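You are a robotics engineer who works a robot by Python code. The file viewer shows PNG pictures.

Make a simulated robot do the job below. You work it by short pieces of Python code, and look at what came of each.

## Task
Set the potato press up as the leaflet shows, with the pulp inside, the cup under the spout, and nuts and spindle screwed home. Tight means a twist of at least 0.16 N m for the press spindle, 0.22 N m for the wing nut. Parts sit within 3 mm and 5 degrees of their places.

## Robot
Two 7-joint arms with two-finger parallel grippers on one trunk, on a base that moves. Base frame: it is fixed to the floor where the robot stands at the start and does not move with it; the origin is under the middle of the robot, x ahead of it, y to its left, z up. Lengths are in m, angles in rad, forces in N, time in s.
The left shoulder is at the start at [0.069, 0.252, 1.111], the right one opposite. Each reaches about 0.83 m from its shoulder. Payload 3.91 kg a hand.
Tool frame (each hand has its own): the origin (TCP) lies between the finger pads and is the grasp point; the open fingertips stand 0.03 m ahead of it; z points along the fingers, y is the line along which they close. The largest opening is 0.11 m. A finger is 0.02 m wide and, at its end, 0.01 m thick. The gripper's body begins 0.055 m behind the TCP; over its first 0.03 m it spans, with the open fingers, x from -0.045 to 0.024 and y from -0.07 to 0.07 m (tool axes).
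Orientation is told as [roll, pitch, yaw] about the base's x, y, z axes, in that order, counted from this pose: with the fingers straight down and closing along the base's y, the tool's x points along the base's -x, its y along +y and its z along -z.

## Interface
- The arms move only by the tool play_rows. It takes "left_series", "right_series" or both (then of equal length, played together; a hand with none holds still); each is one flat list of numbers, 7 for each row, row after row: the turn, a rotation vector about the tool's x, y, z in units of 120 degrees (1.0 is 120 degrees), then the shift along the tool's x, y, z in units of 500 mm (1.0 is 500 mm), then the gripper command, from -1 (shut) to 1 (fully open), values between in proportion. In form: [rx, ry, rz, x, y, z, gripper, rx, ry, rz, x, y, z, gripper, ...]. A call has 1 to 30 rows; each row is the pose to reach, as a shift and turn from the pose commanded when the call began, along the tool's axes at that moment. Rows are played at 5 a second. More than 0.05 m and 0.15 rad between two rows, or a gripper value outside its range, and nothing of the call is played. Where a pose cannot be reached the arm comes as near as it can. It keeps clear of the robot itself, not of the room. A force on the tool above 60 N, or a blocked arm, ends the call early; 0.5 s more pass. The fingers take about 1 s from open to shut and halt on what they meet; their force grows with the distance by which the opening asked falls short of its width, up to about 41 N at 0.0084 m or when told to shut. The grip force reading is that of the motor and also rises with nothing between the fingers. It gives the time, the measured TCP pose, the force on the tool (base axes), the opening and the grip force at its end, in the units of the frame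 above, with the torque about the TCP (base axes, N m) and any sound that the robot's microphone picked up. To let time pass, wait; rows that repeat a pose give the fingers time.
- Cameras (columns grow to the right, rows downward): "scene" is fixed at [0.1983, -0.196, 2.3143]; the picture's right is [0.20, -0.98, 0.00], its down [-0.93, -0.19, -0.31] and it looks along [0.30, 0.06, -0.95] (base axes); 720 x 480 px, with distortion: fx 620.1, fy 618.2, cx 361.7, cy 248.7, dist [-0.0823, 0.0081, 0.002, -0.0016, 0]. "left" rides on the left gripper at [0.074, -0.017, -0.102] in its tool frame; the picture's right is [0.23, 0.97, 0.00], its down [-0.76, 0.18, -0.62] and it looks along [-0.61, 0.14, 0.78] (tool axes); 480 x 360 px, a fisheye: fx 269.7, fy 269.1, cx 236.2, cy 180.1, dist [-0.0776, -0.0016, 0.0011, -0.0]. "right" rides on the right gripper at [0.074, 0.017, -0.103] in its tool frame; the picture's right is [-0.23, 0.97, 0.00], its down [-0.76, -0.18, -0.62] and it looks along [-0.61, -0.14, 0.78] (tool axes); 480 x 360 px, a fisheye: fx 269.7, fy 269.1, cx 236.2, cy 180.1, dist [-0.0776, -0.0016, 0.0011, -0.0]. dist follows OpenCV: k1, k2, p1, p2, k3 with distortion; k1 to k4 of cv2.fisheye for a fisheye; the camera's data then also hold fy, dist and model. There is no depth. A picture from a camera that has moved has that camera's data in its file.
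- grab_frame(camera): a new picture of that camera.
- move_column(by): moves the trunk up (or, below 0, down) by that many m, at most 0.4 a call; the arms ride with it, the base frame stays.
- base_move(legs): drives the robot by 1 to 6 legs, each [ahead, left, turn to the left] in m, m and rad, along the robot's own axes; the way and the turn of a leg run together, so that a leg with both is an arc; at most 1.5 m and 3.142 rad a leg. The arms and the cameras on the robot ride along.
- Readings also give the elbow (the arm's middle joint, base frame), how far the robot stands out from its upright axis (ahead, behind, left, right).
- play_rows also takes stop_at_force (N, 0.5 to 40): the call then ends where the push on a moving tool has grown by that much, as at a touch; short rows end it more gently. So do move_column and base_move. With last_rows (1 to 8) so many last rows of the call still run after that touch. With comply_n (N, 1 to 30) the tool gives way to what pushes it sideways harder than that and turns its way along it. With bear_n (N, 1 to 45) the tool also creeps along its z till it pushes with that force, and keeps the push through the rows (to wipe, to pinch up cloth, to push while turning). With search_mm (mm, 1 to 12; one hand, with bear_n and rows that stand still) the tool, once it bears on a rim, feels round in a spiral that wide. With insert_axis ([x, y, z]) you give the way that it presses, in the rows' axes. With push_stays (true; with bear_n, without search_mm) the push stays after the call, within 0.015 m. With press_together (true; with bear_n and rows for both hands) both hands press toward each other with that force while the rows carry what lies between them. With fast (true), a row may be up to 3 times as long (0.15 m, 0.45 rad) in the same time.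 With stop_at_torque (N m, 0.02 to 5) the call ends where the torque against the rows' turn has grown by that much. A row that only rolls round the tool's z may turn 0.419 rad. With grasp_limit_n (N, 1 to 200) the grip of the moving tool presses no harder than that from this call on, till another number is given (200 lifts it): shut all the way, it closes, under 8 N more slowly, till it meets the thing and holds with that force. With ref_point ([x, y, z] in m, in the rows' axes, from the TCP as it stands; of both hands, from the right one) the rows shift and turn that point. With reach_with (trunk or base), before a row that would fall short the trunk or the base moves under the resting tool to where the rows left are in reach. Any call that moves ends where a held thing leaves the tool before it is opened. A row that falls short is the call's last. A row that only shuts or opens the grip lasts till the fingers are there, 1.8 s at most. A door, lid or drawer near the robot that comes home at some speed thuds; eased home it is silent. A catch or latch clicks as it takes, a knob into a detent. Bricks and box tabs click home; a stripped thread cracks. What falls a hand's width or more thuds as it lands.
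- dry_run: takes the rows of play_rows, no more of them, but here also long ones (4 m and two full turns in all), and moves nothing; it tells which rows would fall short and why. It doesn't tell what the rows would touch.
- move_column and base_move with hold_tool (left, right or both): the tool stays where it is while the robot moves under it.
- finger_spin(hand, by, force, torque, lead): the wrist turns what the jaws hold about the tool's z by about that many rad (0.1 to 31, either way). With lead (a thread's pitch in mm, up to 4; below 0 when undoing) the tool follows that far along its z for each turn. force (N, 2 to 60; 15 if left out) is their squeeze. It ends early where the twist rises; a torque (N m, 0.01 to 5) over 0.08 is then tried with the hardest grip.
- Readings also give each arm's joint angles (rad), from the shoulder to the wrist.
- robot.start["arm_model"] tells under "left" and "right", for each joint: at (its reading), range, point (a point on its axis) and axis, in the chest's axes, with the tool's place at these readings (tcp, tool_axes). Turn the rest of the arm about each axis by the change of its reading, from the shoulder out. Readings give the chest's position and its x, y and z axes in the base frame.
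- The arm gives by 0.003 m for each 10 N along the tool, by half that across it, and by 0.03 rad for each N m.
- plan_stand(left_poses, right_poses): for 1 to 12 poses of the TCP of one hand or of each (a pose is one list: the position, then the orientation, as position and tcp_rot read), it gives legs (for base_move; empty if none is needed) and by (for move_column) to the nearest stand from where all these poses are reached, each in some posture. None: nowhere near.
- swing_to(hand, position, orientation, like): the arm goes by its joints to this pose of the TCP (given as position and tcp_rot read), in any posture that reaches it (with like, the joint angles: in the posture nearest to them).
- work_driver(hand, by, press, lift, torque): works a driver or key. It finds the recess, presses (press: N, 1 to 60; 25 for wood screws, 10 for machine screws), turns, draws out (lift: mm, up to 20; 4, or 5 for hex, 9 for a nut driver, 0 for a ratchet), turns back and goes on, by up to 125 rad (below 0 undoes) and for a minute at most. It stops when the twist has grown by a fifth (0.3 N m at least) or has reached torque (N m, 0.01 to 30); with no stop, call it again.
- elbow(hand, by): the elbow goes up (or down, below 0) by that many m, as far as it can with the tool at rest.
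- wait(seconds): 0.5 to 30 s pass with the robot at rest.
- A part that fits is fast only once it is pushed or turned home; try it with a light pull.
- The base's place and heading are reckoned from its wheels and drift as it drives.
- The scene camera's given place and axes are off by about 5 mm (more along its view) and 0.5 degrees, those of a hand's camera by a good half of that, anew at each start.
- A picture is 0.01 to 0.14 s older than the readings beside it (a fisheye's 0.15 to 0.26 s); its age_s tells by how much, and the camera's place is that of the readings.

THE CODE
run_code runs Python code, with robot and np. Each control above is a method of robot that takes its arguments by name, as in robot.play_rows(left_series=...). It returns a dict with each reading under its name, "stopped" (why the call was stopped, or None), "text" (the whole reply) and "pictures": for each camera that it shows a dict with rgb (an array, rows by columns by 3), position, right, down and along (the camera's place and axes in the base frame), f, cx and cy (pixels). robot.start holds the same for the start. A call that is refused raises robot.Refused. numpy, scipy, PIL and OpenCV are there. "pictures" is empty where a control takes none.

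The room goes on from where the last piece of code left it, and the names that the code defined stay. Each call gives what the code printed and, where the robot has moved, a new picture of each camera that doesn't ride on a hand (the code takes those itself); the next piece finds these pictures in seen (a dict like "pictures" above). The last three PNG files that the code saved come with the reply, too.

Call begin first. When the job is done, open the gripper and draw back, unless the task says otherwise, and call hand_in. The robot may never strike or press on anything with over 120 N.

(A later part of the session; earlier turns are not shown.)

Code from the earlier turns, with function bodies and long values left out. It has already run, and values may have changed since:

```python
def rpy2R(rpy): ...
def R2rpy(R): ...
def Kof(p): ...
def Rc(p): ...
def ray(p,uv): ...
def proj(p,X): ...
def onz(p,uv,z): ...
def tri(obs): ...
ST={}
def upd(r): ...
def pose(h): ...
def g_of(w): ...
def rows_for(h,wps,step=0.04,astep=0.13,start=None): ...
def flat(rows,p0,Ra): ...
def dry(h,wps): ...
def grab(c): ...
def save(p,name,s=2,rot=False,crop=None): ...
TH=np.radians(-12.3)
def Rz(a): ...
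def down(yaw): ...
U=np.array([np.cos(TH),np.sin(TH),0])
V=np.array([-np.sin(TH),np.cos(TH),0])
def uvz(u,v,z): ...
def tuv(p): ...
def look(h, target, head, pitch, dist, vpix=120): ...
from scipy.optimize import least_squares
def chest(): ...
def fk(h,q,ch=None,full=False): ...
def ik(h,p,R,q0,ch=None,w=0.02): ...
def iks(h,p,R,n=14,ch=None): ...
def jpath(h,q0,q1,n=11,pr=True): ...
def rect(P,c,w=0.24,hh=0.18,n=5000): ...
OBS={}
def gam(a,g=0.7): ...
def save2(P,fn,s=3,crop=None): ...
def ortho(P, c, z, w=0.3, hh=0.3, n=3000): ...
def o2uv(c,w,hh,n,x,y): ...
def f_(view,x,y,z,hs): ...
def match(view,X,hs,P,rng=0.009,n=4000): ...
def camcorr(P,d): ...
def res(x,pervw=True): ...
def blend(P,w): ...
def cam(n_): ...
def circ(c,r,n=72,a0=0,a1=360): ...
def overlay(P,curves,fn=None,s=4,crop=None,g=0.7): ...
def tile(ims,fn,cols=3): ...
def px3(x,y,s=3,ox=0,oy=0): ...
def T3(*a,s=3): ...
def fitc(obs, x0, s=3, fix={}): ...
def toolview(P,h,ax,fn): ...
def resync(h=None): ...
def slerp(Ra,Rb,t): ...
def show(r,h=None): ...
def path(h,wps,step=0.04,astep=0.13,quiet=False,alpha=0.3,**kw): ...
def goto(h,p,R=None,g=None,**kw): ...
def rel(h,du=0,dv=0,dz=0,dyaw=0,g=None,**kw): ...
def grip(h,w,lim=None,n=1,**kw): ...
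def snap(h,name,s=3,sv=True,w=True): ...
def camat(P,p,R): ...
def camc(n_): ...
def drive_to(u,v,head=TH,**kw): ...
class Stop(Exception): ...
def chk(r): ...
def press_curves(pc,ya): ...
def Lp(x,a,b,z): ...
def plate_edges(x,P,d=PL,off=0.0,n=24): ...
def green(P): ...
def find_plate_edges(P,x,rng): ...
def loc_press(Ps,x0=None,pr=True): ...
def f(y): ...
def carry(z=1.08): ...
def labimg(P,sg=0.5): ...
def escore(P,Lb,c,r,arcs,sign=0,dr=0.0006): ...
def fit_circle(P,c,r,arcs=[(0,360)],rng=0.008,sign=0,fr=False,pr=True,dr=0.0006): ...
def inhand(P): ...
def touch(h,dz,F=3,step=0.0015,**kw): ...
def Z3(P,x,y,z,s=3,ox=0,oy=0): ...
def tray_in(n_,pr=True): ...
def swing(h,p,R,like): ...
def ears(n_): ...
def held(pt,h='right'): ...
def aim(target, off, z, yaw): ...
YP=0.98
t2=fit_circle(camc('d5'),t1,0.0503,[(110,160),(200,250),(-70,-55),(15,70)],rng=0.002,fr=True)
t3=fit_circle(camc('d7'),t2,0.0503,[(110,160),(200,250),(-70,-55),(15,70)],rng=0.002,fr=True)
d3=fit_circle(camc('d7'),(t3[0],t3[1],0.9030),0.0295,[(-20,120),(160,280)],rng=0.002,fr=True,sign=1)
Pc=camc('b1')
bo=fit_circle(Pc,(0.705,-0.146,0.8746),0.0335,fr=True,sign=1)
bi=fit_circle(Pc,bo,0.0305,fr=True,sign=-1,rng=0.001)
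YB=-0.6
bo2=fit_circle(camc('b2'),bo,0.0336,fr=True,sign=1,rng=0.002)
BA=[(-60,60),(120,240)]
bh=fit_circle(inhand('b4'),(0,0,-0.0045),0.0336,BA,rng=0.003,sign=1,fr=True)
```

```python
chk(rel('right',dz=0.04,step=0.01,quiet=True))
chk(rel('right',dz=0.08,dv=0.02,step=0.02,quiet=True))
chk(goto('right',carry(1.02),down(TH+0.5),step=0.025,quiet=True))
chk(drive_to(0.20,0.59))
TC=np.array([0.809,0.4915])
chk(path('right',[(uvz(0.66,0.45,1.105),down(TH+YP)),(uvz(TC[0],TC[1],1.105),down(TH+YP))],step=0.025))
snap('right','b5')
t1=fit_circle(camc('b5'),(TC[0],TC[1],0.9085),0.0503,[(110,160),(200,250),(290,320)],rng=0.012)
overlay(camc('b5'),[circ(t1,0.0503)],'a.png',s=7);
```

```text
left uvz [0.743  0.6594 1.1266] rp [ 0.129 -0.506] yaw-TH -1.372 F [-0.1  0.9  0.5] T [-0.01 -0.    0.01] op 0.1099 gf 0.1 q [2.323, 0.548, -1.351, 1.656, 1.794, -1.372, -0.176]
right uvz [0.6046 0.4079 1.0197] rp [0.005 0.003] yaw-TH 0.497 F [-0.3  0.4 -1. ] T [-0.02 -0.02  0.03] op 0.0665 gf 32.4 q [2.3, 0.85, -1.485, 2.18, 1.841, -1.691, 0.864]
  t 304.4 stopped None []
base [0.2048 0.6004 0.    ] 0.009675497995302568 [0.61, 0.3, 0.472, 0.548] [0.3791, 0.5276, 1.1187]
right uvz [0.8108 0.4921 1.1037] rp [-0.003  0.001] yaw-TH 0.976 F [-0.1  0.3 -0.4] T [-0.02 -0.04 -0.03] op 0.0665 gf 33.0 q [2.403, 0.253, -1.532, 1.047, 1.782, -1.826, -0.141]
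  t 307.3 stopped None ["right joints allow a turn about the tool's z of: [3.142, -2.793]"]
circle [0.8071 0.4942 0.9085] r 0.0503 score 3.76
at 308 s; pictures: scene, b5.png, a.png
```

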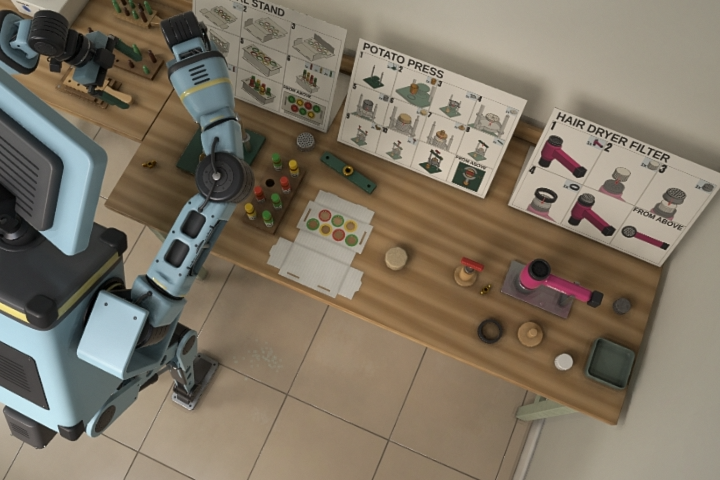

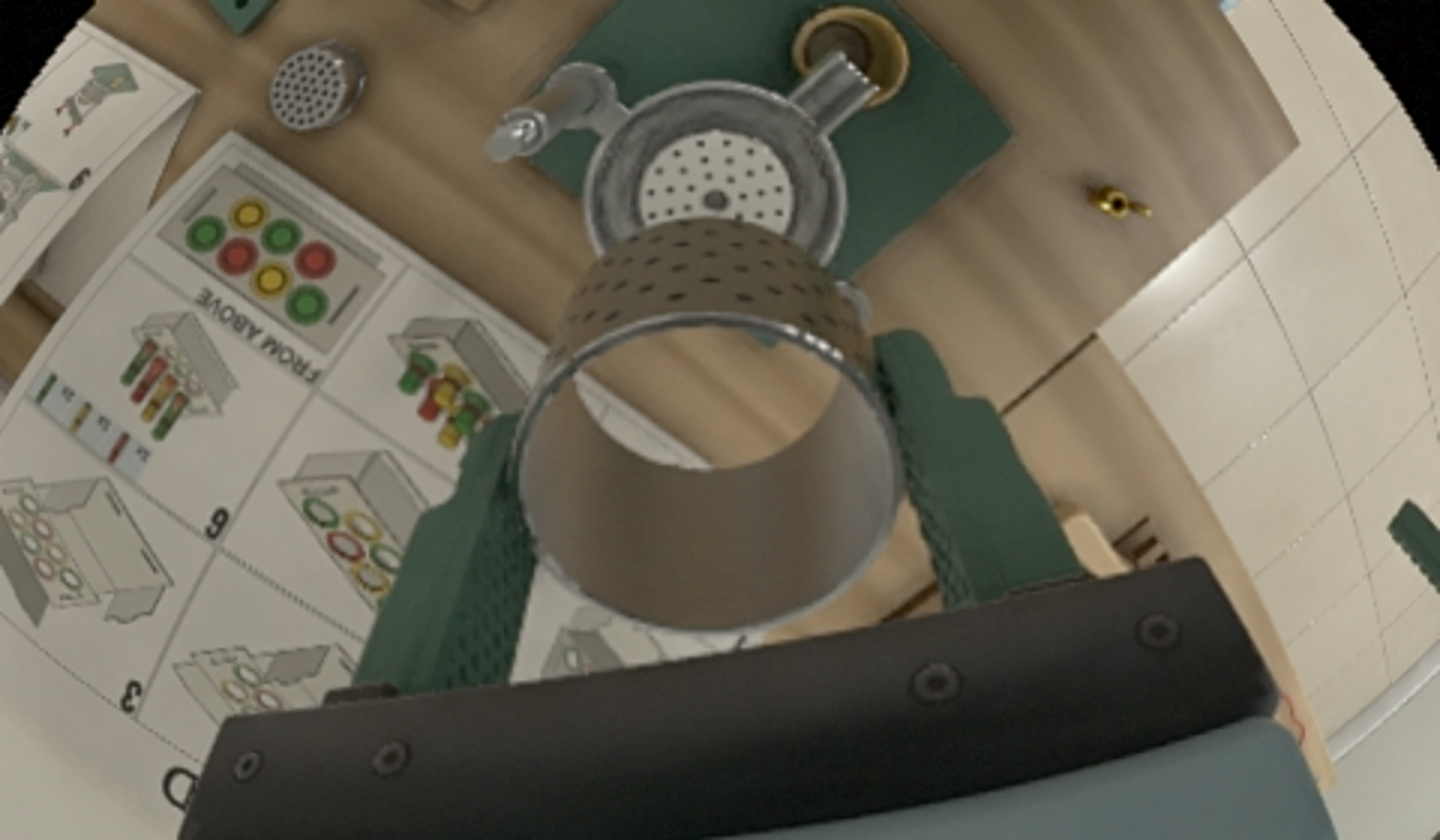

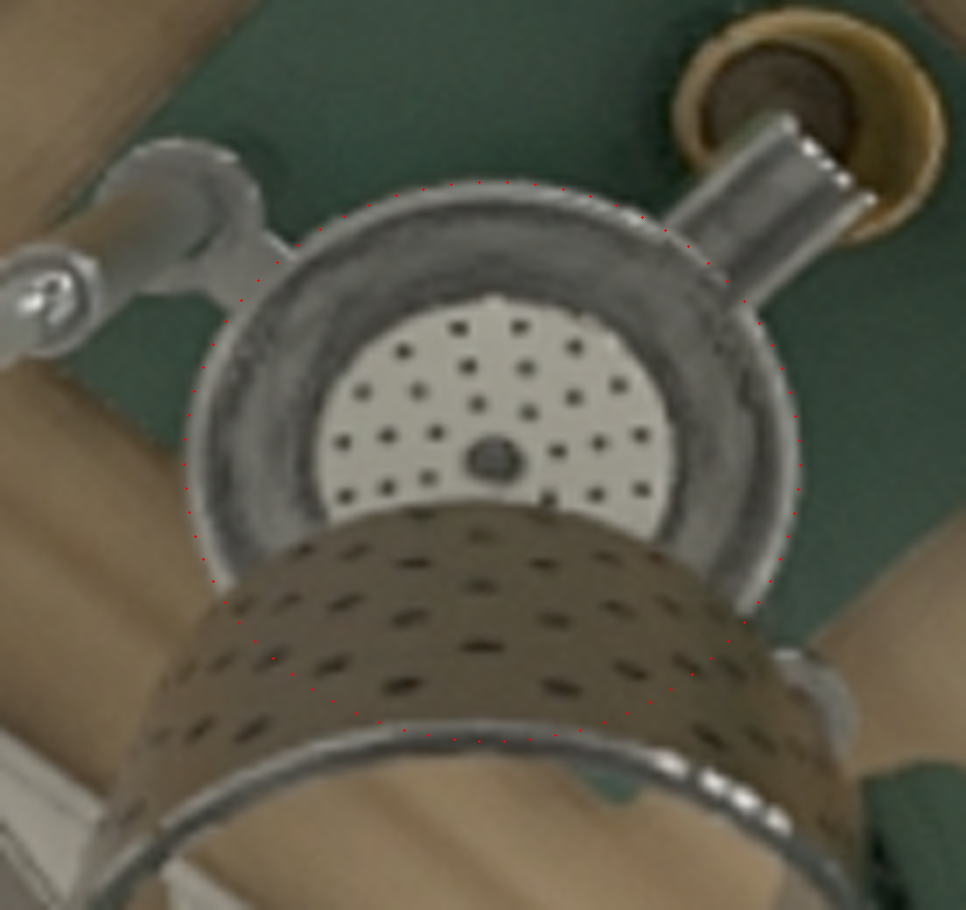

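```python
bb1=fit_circle(inhand('b5'),(0,0.0005,-0.059),0.0336,[(135,215)],rng=0.002)
bb2=fit_circle(inhand('b5'),(0,0.0005,-0.059),0.0307,[(-70,50)],rng=0.002)
bb=(bb1+bb2)/2
chk(goto('right',aim(t1,bb,1.08,YP),down(TH+YP),alpha=0,quiet=True))
chk(goto('right',aim(t1,bb,1.01,YP),down(TH+YP),step=0.012,alpha=0,quiet=True))
chk(goto('right',aim(t1,bb,0.968,YP),down(TH+YP),step=0.005,alpha=0,stop_at_force=4))
snap('right','b6',sv=False)
t2=fit_circle(camc('b6'),t1,0.0503,[(110,160),(200,250),(285,310)],rng=0.002,fr=True)
print('basket',held(bb))
overlay(camc('b6'),[circ(t2,0.0503),circ((t2[0]-0.0002,t2[1]+0.0004,0.903),0.0295),circ(held(bb),0.0307)],'a.png',s=7);
```

```text
circle [ 0.0011  0.0005 -0.059 ] r 0.0336 score 3.79
circle [ 0.0007  0.0004 -0.059 ] r 0.0307 score 3.68
right uvz [0.8068 0.4933 0.9668] rp [-0.004  0.   ] yaw-TH 0.984 F [ 0.2  0.4 -1. ] T [-0.01  0.01 -0.02] op 0.0665 gf 32.4 q [2.155, 0.339, -1.569, 1.264, 1.632, -1.621, -0.051]
  t 312.1 stopped None ["right joints allow a turn about the tool's z of: [2.967, -2.793]"]
circle [0.809  0.4936 0.9085] r 0.0501 score 3.40
basket [0.8071 0.4942 0.909 ]
at 313 s; pictures: scene, a.png
```

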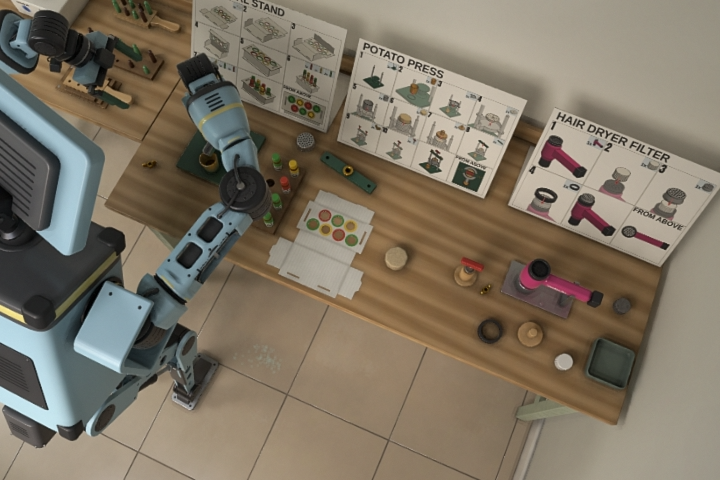

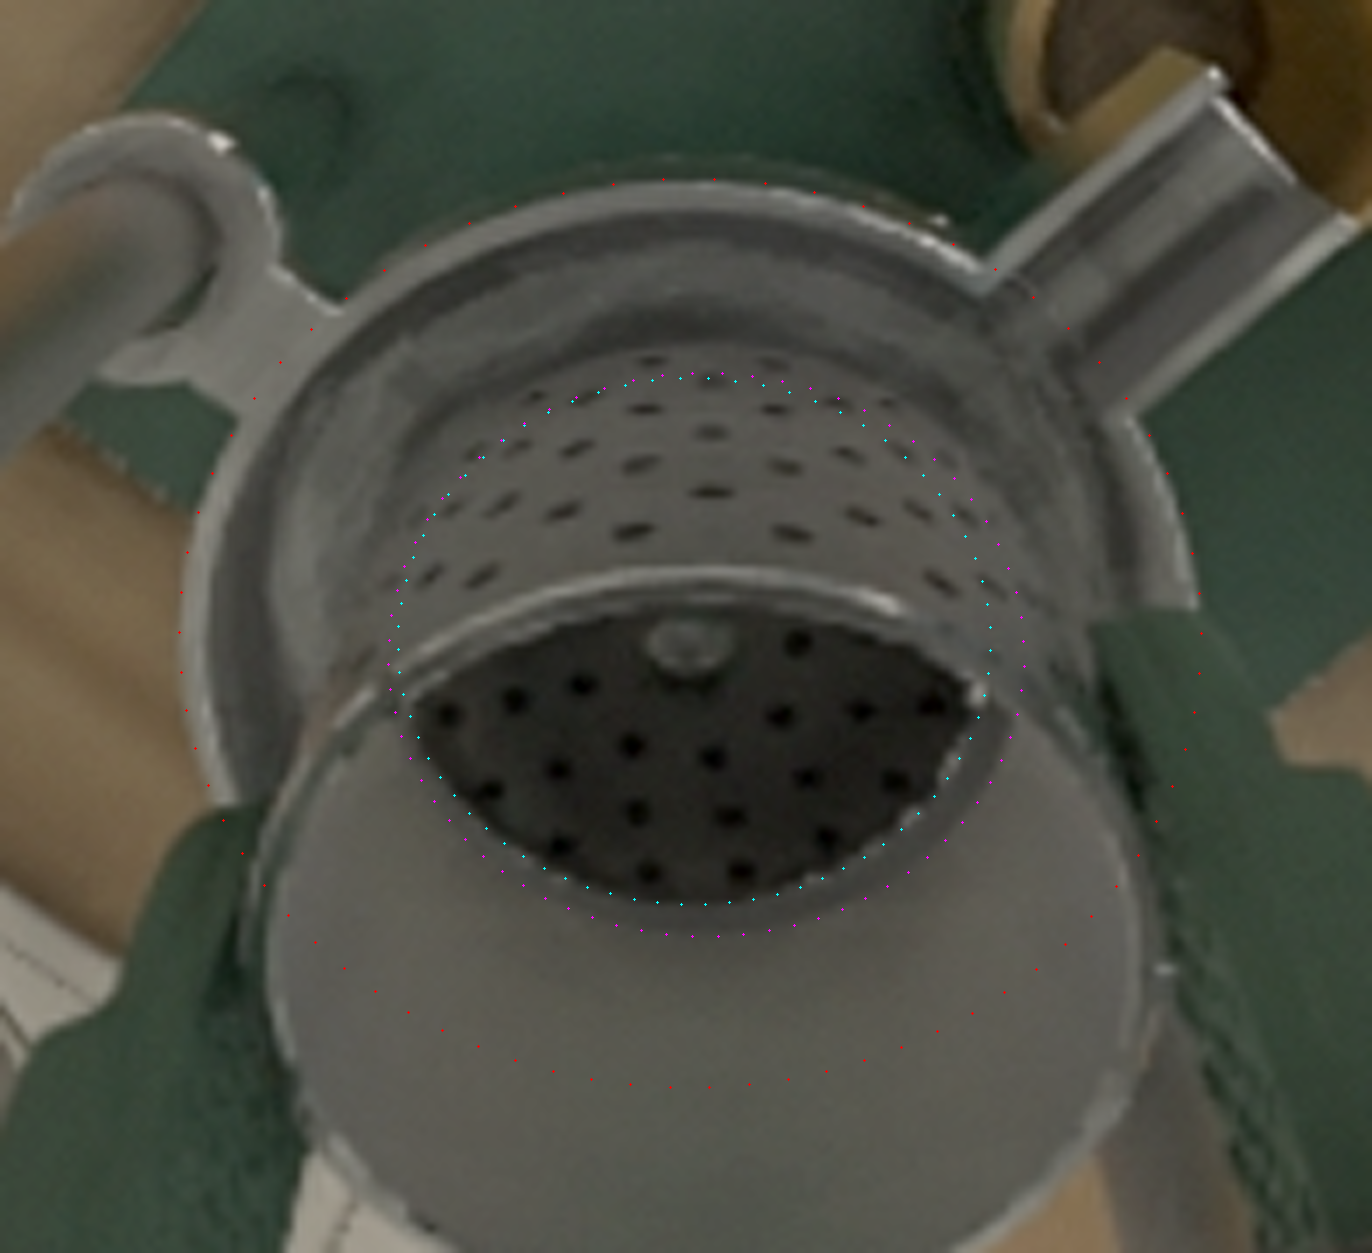

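```python
rel('right',du=0.0018,dv=-0.0005,quiet=True)
r=touch('right',-0.019,F=4,step=0.0012)
snap('right','b7',sv=False);save2(OBS['b7'],'a.png',6,(130,30,340,230))
```

```text
right uvz [0.8087 0.4916 0.9544] rp [-0.003 -0.001] yaw-TH 0.984 F [-0.9  0.5 -0.8] T [0.   0.04 0.  ] op 0.0665 gf 32.3 q [2.131, 0.339, -1.571, 1.257, 1.614, -1.604, -0.058]
  t 316.7 stopped stopped in row 15 (right hand): the force on the tool changed by as much as was asked; the commanded pose now lies on the row's line, as far along as the tool got ["right joints allow a turn about the tool's z of: [2.967, -2.793]", "stopped in row 15 (right hand): the force on the tool changed by as much as was asked; the commanded pose now lies on the row's line, as far along as the tool got"]
at 317 s; pictures: scene, a.png
```

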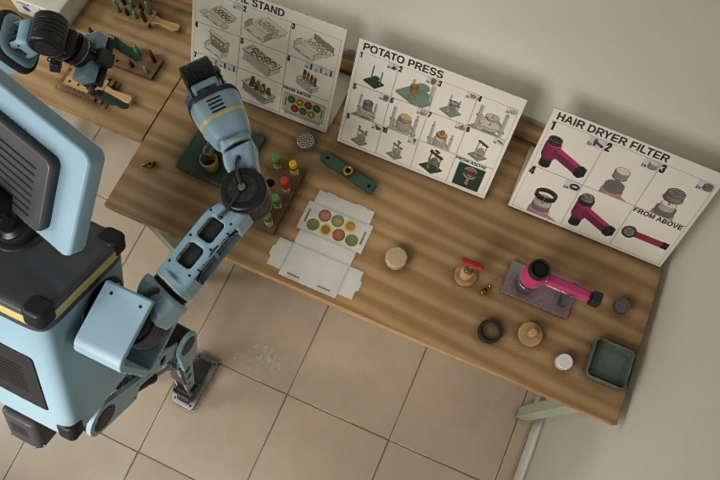

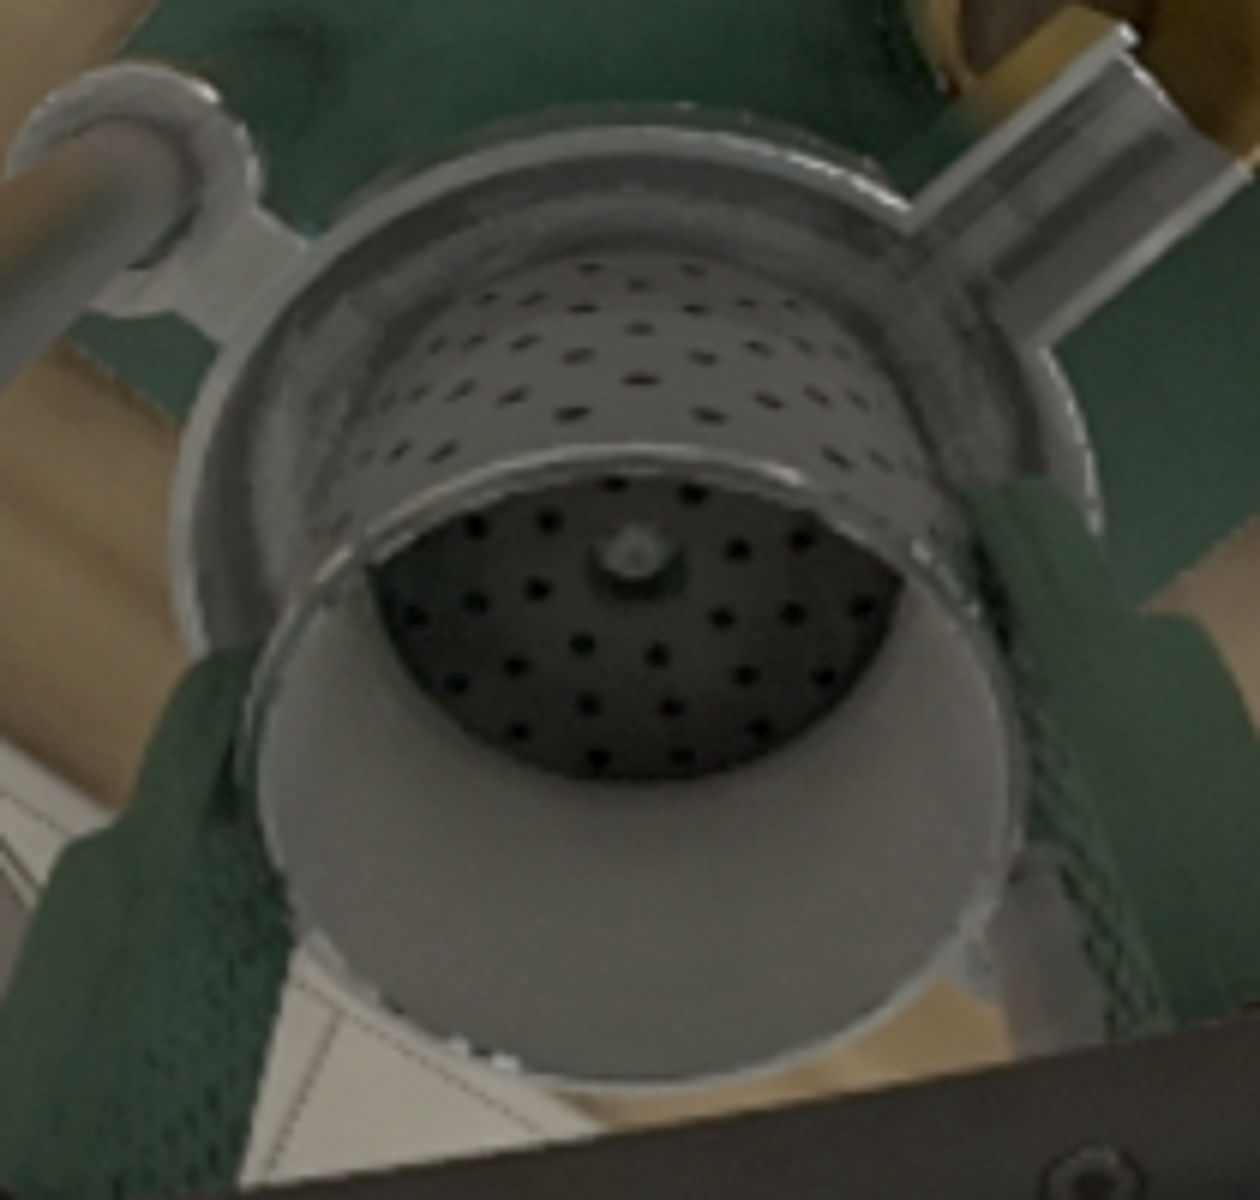

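```python
rel('right',dz=-0.0005,quiet=True)
grip('right',0.082)
chk(rel('right',dz=0.04,step=0.006,stop_at_force=5,quiet=True))
snap('right','b8',sv=False)
t3=fit_circle(camc('b8'),t2,0.0503,[(110,160),(200,250),(285,310)],rng=0.002,fr=True)
k3=fit_circle(camc('b8'),(t3[0],t3[1],0.9492),0.0335,[(0,110),(160,280)],rng=0.002,fr=True)
overlay(camc('b8'),[circ(t3,0.0503),circ(k3,0.0335)],'a.png',s=6);
chk(rel('right',dz=0.09,step=0.02,quiet=True))
chk(goto('right',carry(1.08),down(TH+0.5),g=1.0,quiet=True))
chk(drive_to(0.19,0.17))
chk(goto('right',uvz(0.685,-0.056,0.92),down(TH+0.0),step=0.03))
snap('right','p1')
p,R=look('right',uvz(0.692,-0.056,0.83),TH+0.3,np.radians(40),0.22,150);print(tuv(p))
chk(goto('right',p,R,step=0.03));snap('right','p2');
```

```text
right uvz [0.8087 0.4916 0.9544] rp [-0.003  0.   ] yaw-TH 0.984 F [-0.3 -0.1  1. ] T [ 0.02 -0.03 -0.01] op 0.0823 gf 0.0 q [2.131, 0.339, -1.571, 1.257, 1.614, -1.606, -0.058]
  t 318.0 stopped None ["right joints allow a turn about the tool's z of: [2.967, -2.793]"]
circle [0.808  0.4917 0.9085] r 0.0499 score 3.88
circle [0.8097 0.4927 0.9492] r 0.0321 score 2.99
left uvz [0.7293 0.2153 1.127 ] rp [ 0.129 -0.506] yaw-TH -1.367 F [-0.2 -0.  -0.6] T [0.01 0.   0.01] op 0.1099 gf 0.1 q [2.306, 0.55, -1.353, 1.662, 1.785, -1.365, -0.176]
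right uvz [ 0.5909 -0.0341  1.0815] rp [-0.001  0.   ] yaw-TH 0.508 F [-0.6  1.5  0. ] T [ 0.03 -0.03  0.04] op 0.11 gf 0.0 q [2.382, 0.806, -1.412, 2.101, 1.957, -1.785, 0.86]
  t 328.0 stopped None []
base [0.1898 0.1447 0.    ] 0.017675497995302547 [0.609, 0.298, 0.472, 0.54] [0.2677, 0.0916, 1.124]
right uvz [ 0.6854 -0.057   0.9189] rp [0.003 0.002] yaw-TH -0.003 F [-0.4  0.2  1. ] T [-0.02  0.03 -0.01] op 0.11 gf 0.0 q [2.107, 0.796, -1.616, 1.883, 1.587, -1.541, 1.103]
  t 329.9 stopped None ["right joints allow a turn about the tool's z of: [1.92, -4.014]"]
[ 0.6297 -0.076   0.8978]
right uvz [ 0.6306 -0.0752  0.8971] rp [-0.078 -0.3  ] yaw-TH 0.542 F [ 0.3 -0.1 -0.2] T [-0.    0.01  0.02] op 0.11 gf 0.1 q [2.065, 1.058, -1.674, 2.316, 1.223, -1.328, 0.789]
  t 331.8 stopped None ["right joints allow a turn about the tool's z of: [2.269, -3.84]"]
at 332 s; pictures: scene, a.png, p1.png, p2.png
```

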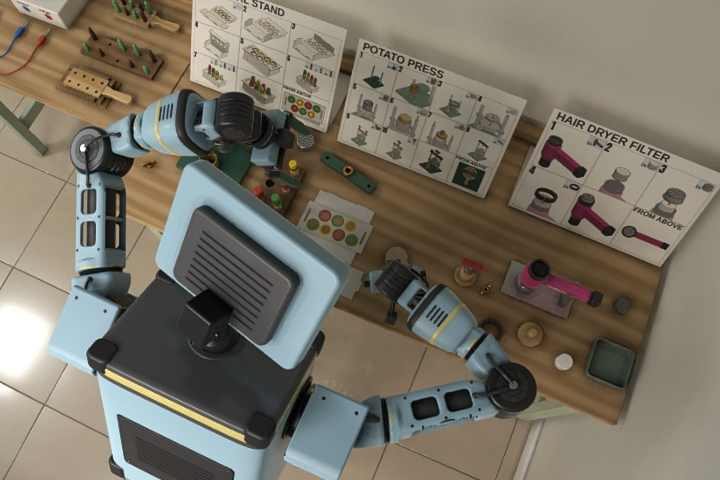

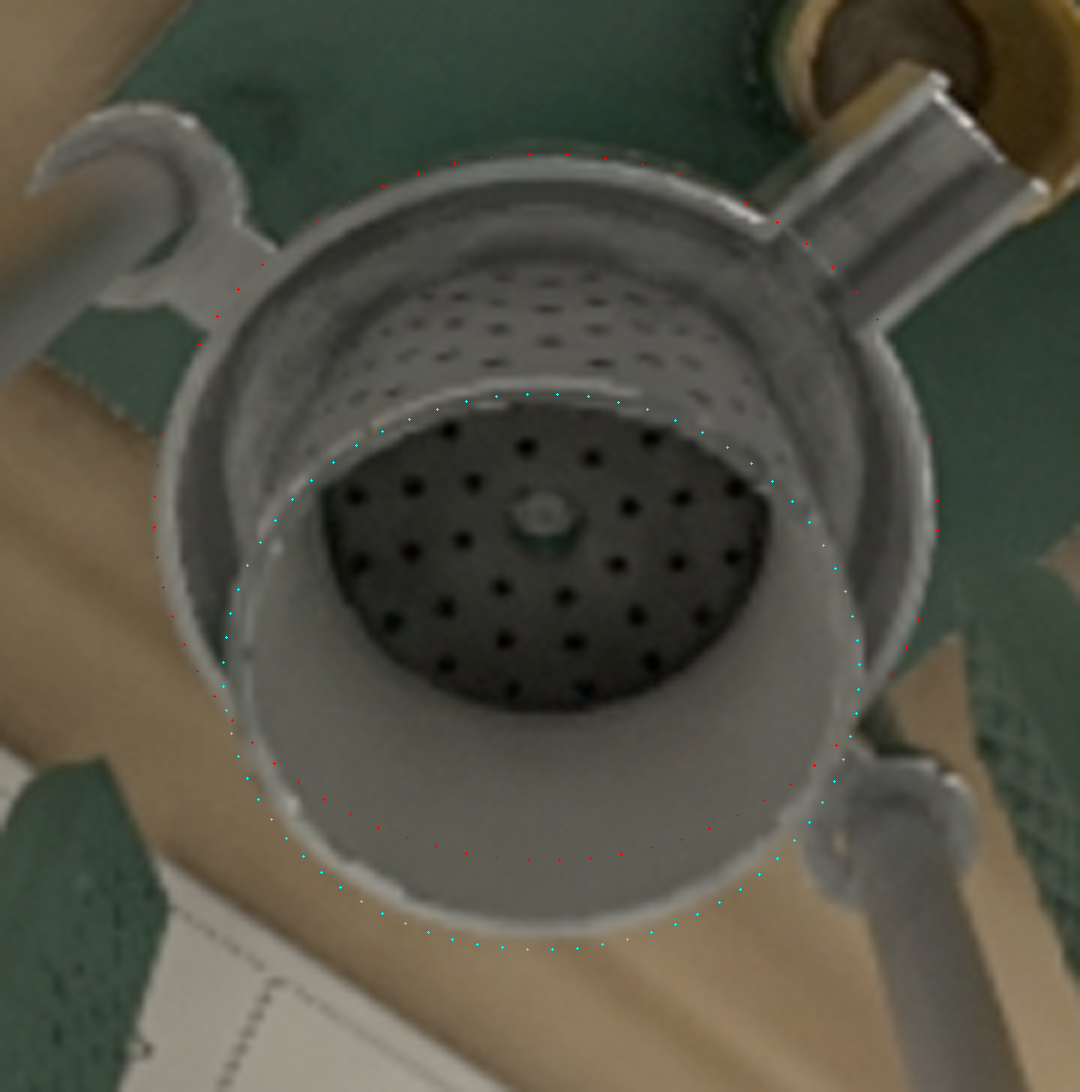

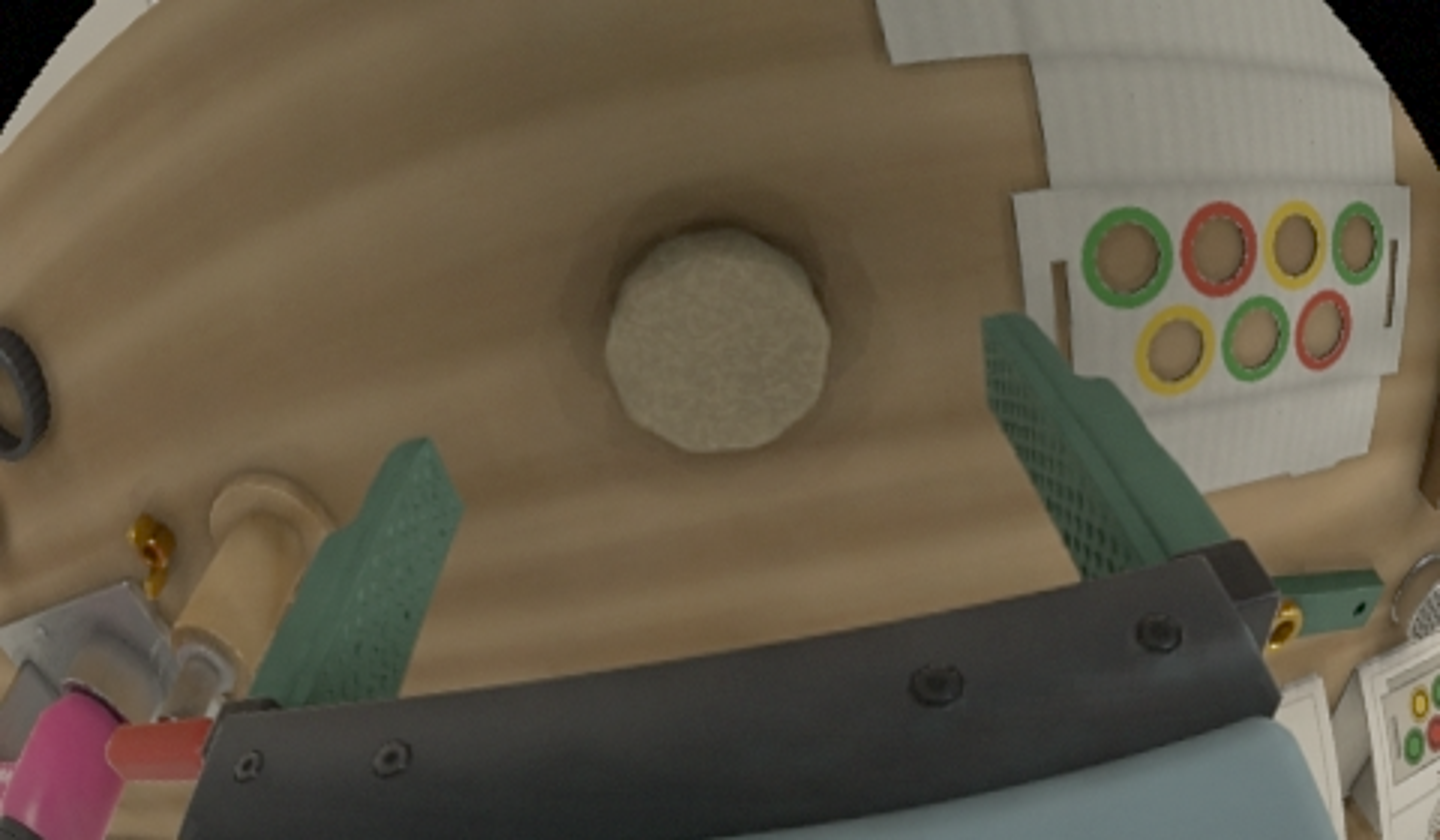

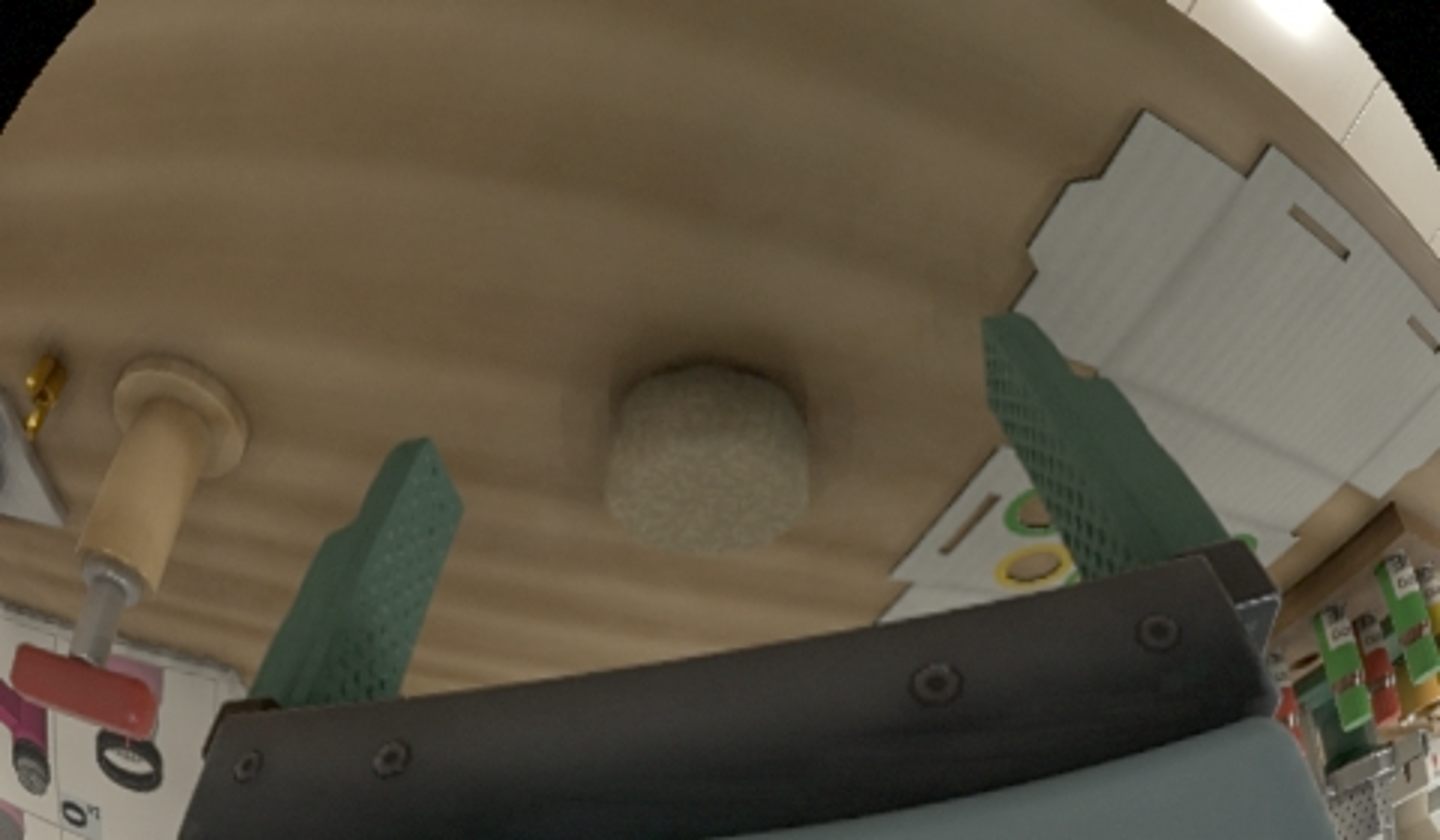

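```python
vp=[(606,352),(628,413),(685,451),(755,449),(810,407),(831,343)]
def poly(c,r,a0,z,n=10,m=8):
    a=a0+np.arange(n+1)*2*np.pi/n;Vs=uvz(c[0],c[1],z)+r*(np.cos(a)[:,None]*U+np.sin(a)[:,None]*V)
    return np.vstack([np.linspace(Vs[i],Vs[i+1],m,endpoint=False) for i in range(n)])
ims=[]
for z in(0.842,0.845,0.848):
    X=np.array([Z3(cam('p1'),x,y,z) for x,y in vp])
    def f(x): return np.concatenate([X[i,:2]-(x[:2]+x[2]*np.array([np.cos(x[3]+i*np.pi/5),np.sin(x[3]+i*np.pi/5)])) for i in range(6)])
    s=least_squares(f,[0.69,-0.056,0.028,-1.4]);print(z,s.x,np.abs(s.fun).max())
    cv=[poly(s.x,s.x[2],s.x[3],z),poly(s.x,s.x[2],s.x[3],0.82)]
    ims+=[overlay('p1',cv,s=6,crop=(190,60,290,165)),overlay('p2',cv,s=6,crop=(190,100,290,205))]
tile([ims[i] for i in(0,2,4,1,3,5)],'a.png',3)
```

```text
0.842 [ 0.6943 -0.0549  0.0293 -1.7728] 0.0017983270274312402
0.845 [ 0.693  -0.0547  0.0289 -1.7728] 0.0017687104276124938
0.848 [ 0.6916 -0.0544  0.0284 -1.7728] 0.00173909391393548
at 332 s; pictures: a.png
```

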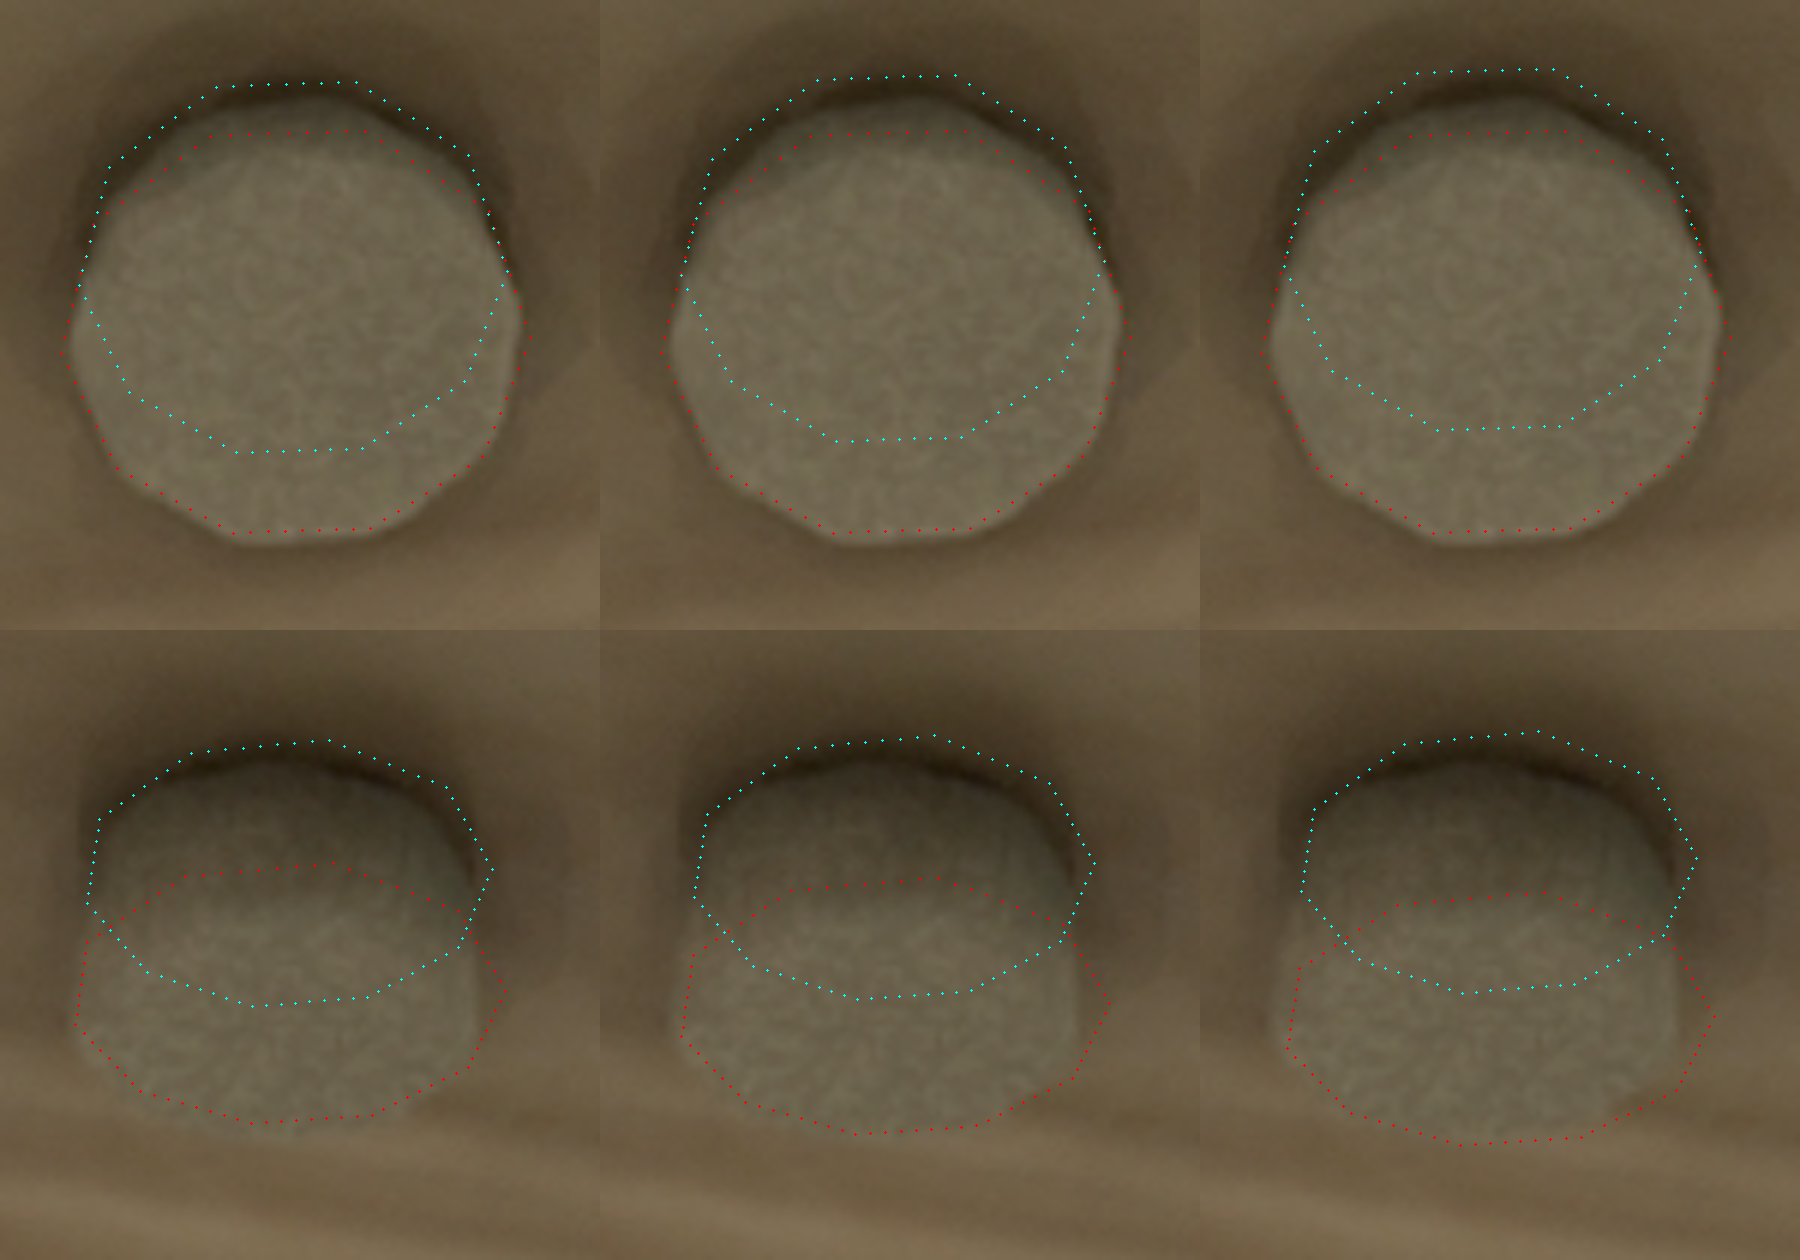

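```python
pc=np.array([0.6943,-0.0553])
chk(goto('right',uvz(pc[0],pc[1],0.91),down(TH),g=g_of(0.075),step=0.02,quiet=True))
chk(goto('right',uvz(pc[0],pc[1],0.885),down(TH),step=0.01,quiet=True))
snap('right','p3',sv=False)
pc2=fit_circle(camc('p3'),(pc[0],pc[1],0.8445),0.0275,[(-110,110)],rng=0.003,sign=1,fr=True,dr=0.0012)
chk(goto('right',uvz(pc2[0],pc2[1],0.8615),down(TH),step=0.005,alpha=0,stop_at_force=4))
grip('right',0,lim=15,n=3)
snap('right','p4',sv=False)
chk(rel('right',dz=0.008,step=0.002));snap('right','p5',sv=False)
tile([overlay(inhand(n_),[circ((0,0,-0.017),0.0275),circ((0,0,-0.0415),0.0275)],s=5,crop=(160,60,320,220)) for n_ in('p4','p5')],'a.png',2)
```

```text
circle [ 0.6954 -0.0548  0.8445] r 0.0271 score 2.71
right uvz [ 0.6948 -0.055   0.8604] rp [0.    0.002] yaw-TH -0.000 F [0.5 0.3 0.2] T [-0.01  0.02  0.  ] op 0.0754 gf 0.0 q [2.011, 0.764, -1.676, 1.822, 1.491, -1.438, 1.08]
  t 336.8 stopped None ["right joints allow a turn about the tool's z of: [1.92, -4.014]"]
right uvz [ 0.6948 -0.055   0.8603] rp [0.    0.002] yaw-TH -0.000 F [0.2 1.1 0.2] T [ 0.02 -0.01 -0.01] op 0.0544 gf 12.5 q [2.009, 0.764, -1.676, 1.822, 1.491, -1.438, 1.08]
  t 339.1 stopped None ["right joints allow a turn about the tool's z of: [1.92, -4.014]"]
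right uvz [ 0.6964 -0.0554  0.8706] rp [0. 0.] yaw-TH -0.000 F [-0.1 -0.3 -0.2] T [-0.01 -0.01  0.02] op 0.0544 gf 12.1 q [2.021, 0.768, -1.665, 1.826, 1.503, -1.454, 1.077]
  t 340.8 stopped None ["right joints allow a turn about the tool's z of: [1.92, -4.014]"]
at 341 s; pictures: scene, a.png
```

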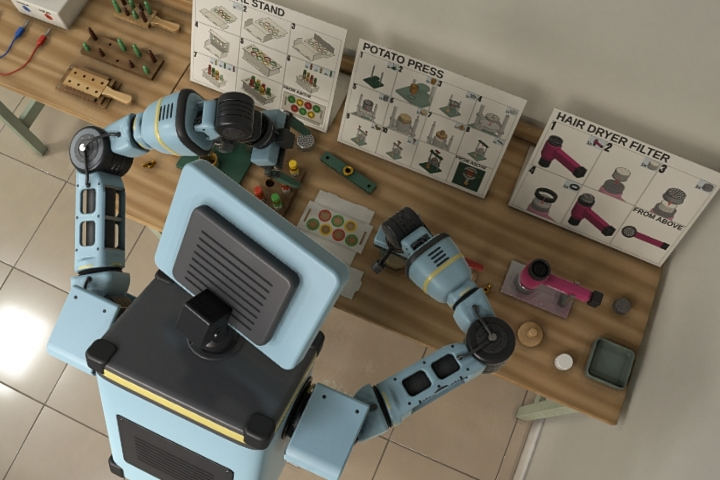

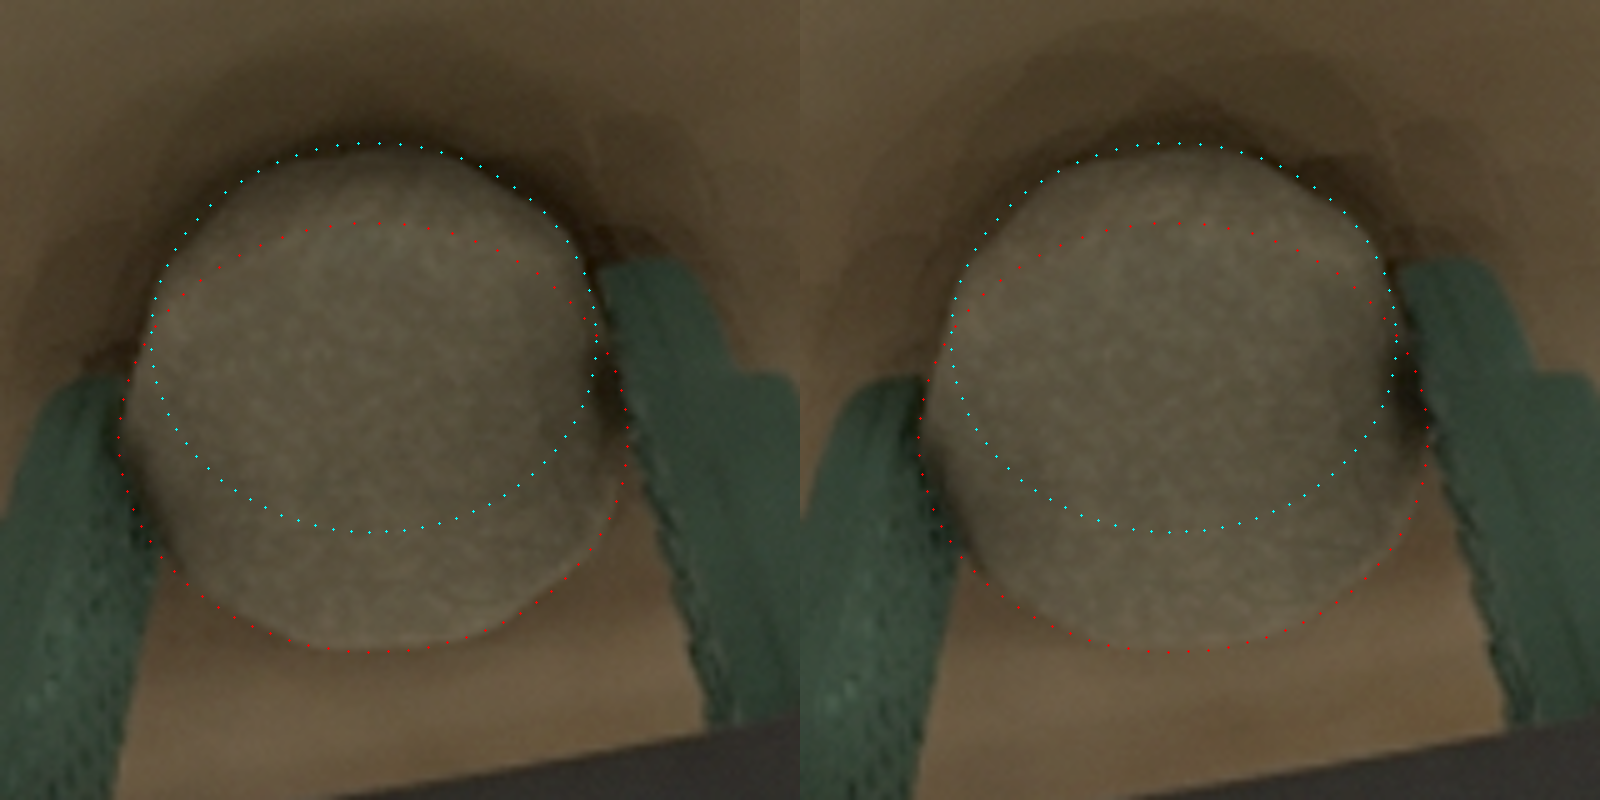

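```python
grip('right',0,lim=22,n=2)
chk(rel('right',dz=0.03,step=0.006,quiet=True))
chk(goto('right',carry(0.98),down(TH+0.5),step=0.015))
chk(drive_to(0.20,0.59))
TC=np.array([0.808,0.492])
chk(path('right',[(uvz(0.66,0.45,1.09),down(TH+YP)),(uvz(TC[0],TC[1],1.09),down(TH+YP))],step=0.02))
snap('right','p6')
t1=fit_circle(camc('p6'),(TC[0],TC[1],0.9085),0.0503,[(110,160),(200,250),(290,320)],rng=0.012)
overlay(camc('p6'),[circ(t1,0.0503),circ((t1[0],t1[1],0.9492),0.0335)],'a.png',s=7);
```

```text
right uvz [ 0.6963 -0.055   0.8705] rp [0. 0.] yaw-TH -0.000 F [-0.3 -0.3 -0.1] T [0.03 0.02 0.  ] op 0.0544 gf 20.2 q [2.021, 0.768, -1.665, 1.826, 1.503, -1.454, 1.077]
  t 341.8 stopped None ["right joints allow a turn about the tool's z of: [1.92, -4.014]"]
right uvz [ 0.59   -0.0455  0.9798] rp [-0.004  0.003] yaw-TH 0.504 F [-1.1 -0.2 -0.3] T [ 0.    0.03 -0.02] op 0.0544 gf 20.1 q [2.19, 0.88, -1.522, 2.225, 1.719, -1.642, 0.862]
  t 345.5 stopped None ["right joints allow a turn about the tool's z of: [2.094, -3.84]"]
left uvz [0.741  0.6745 1.1274] rp [ 0.127 -0.507] yaw-TH -1.360 F [-0.2 -0.4 -0.6] T [-0.01 -0.01  0.04] op 0.1099 gf 0.1 q [2.302, 0.552, -1.354, 1.663, 1.784, -1.361, -0.176]
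right uvz [0.6039 0.4148 0.9802] rp [-0.003  0.004] yaw-TH 0.510 F [-0.2  0.5 -0.1] T [ 0.01 -0.01 -0.03] op 0.0544 gf 20.0 q [2.19, 0.88, -1.522, 2.225, 1.719, -1.642, 0.862]
  t 350.1 stopped None []
base [0.205  0.6003 0.    ] 0.02267549799530255 [0.609, 0.298, 0.472, 0.555] [0.3772, 0.537, 1.1256]
right uvz [0.8077 0.4913 1.0904] rp [-0.003 -0.001] yaw-TH 0.976 F [-0.8  1.  -0.6] T [-0.02 -0.    0.01] op 0.0544 gf 19.4 q [2.347, 0.321, -1.529, 1.136, 1.756, -1.798, -0.113]
  t 353.6 stopped None ["right joints allow a turn about the tool's z of: [3.142, -2.793]"]
circle [0.811  0.4962 0.9085] r 0.0503 score 3.24
at 354 s; pictures: scene, p6.png, a.png
```

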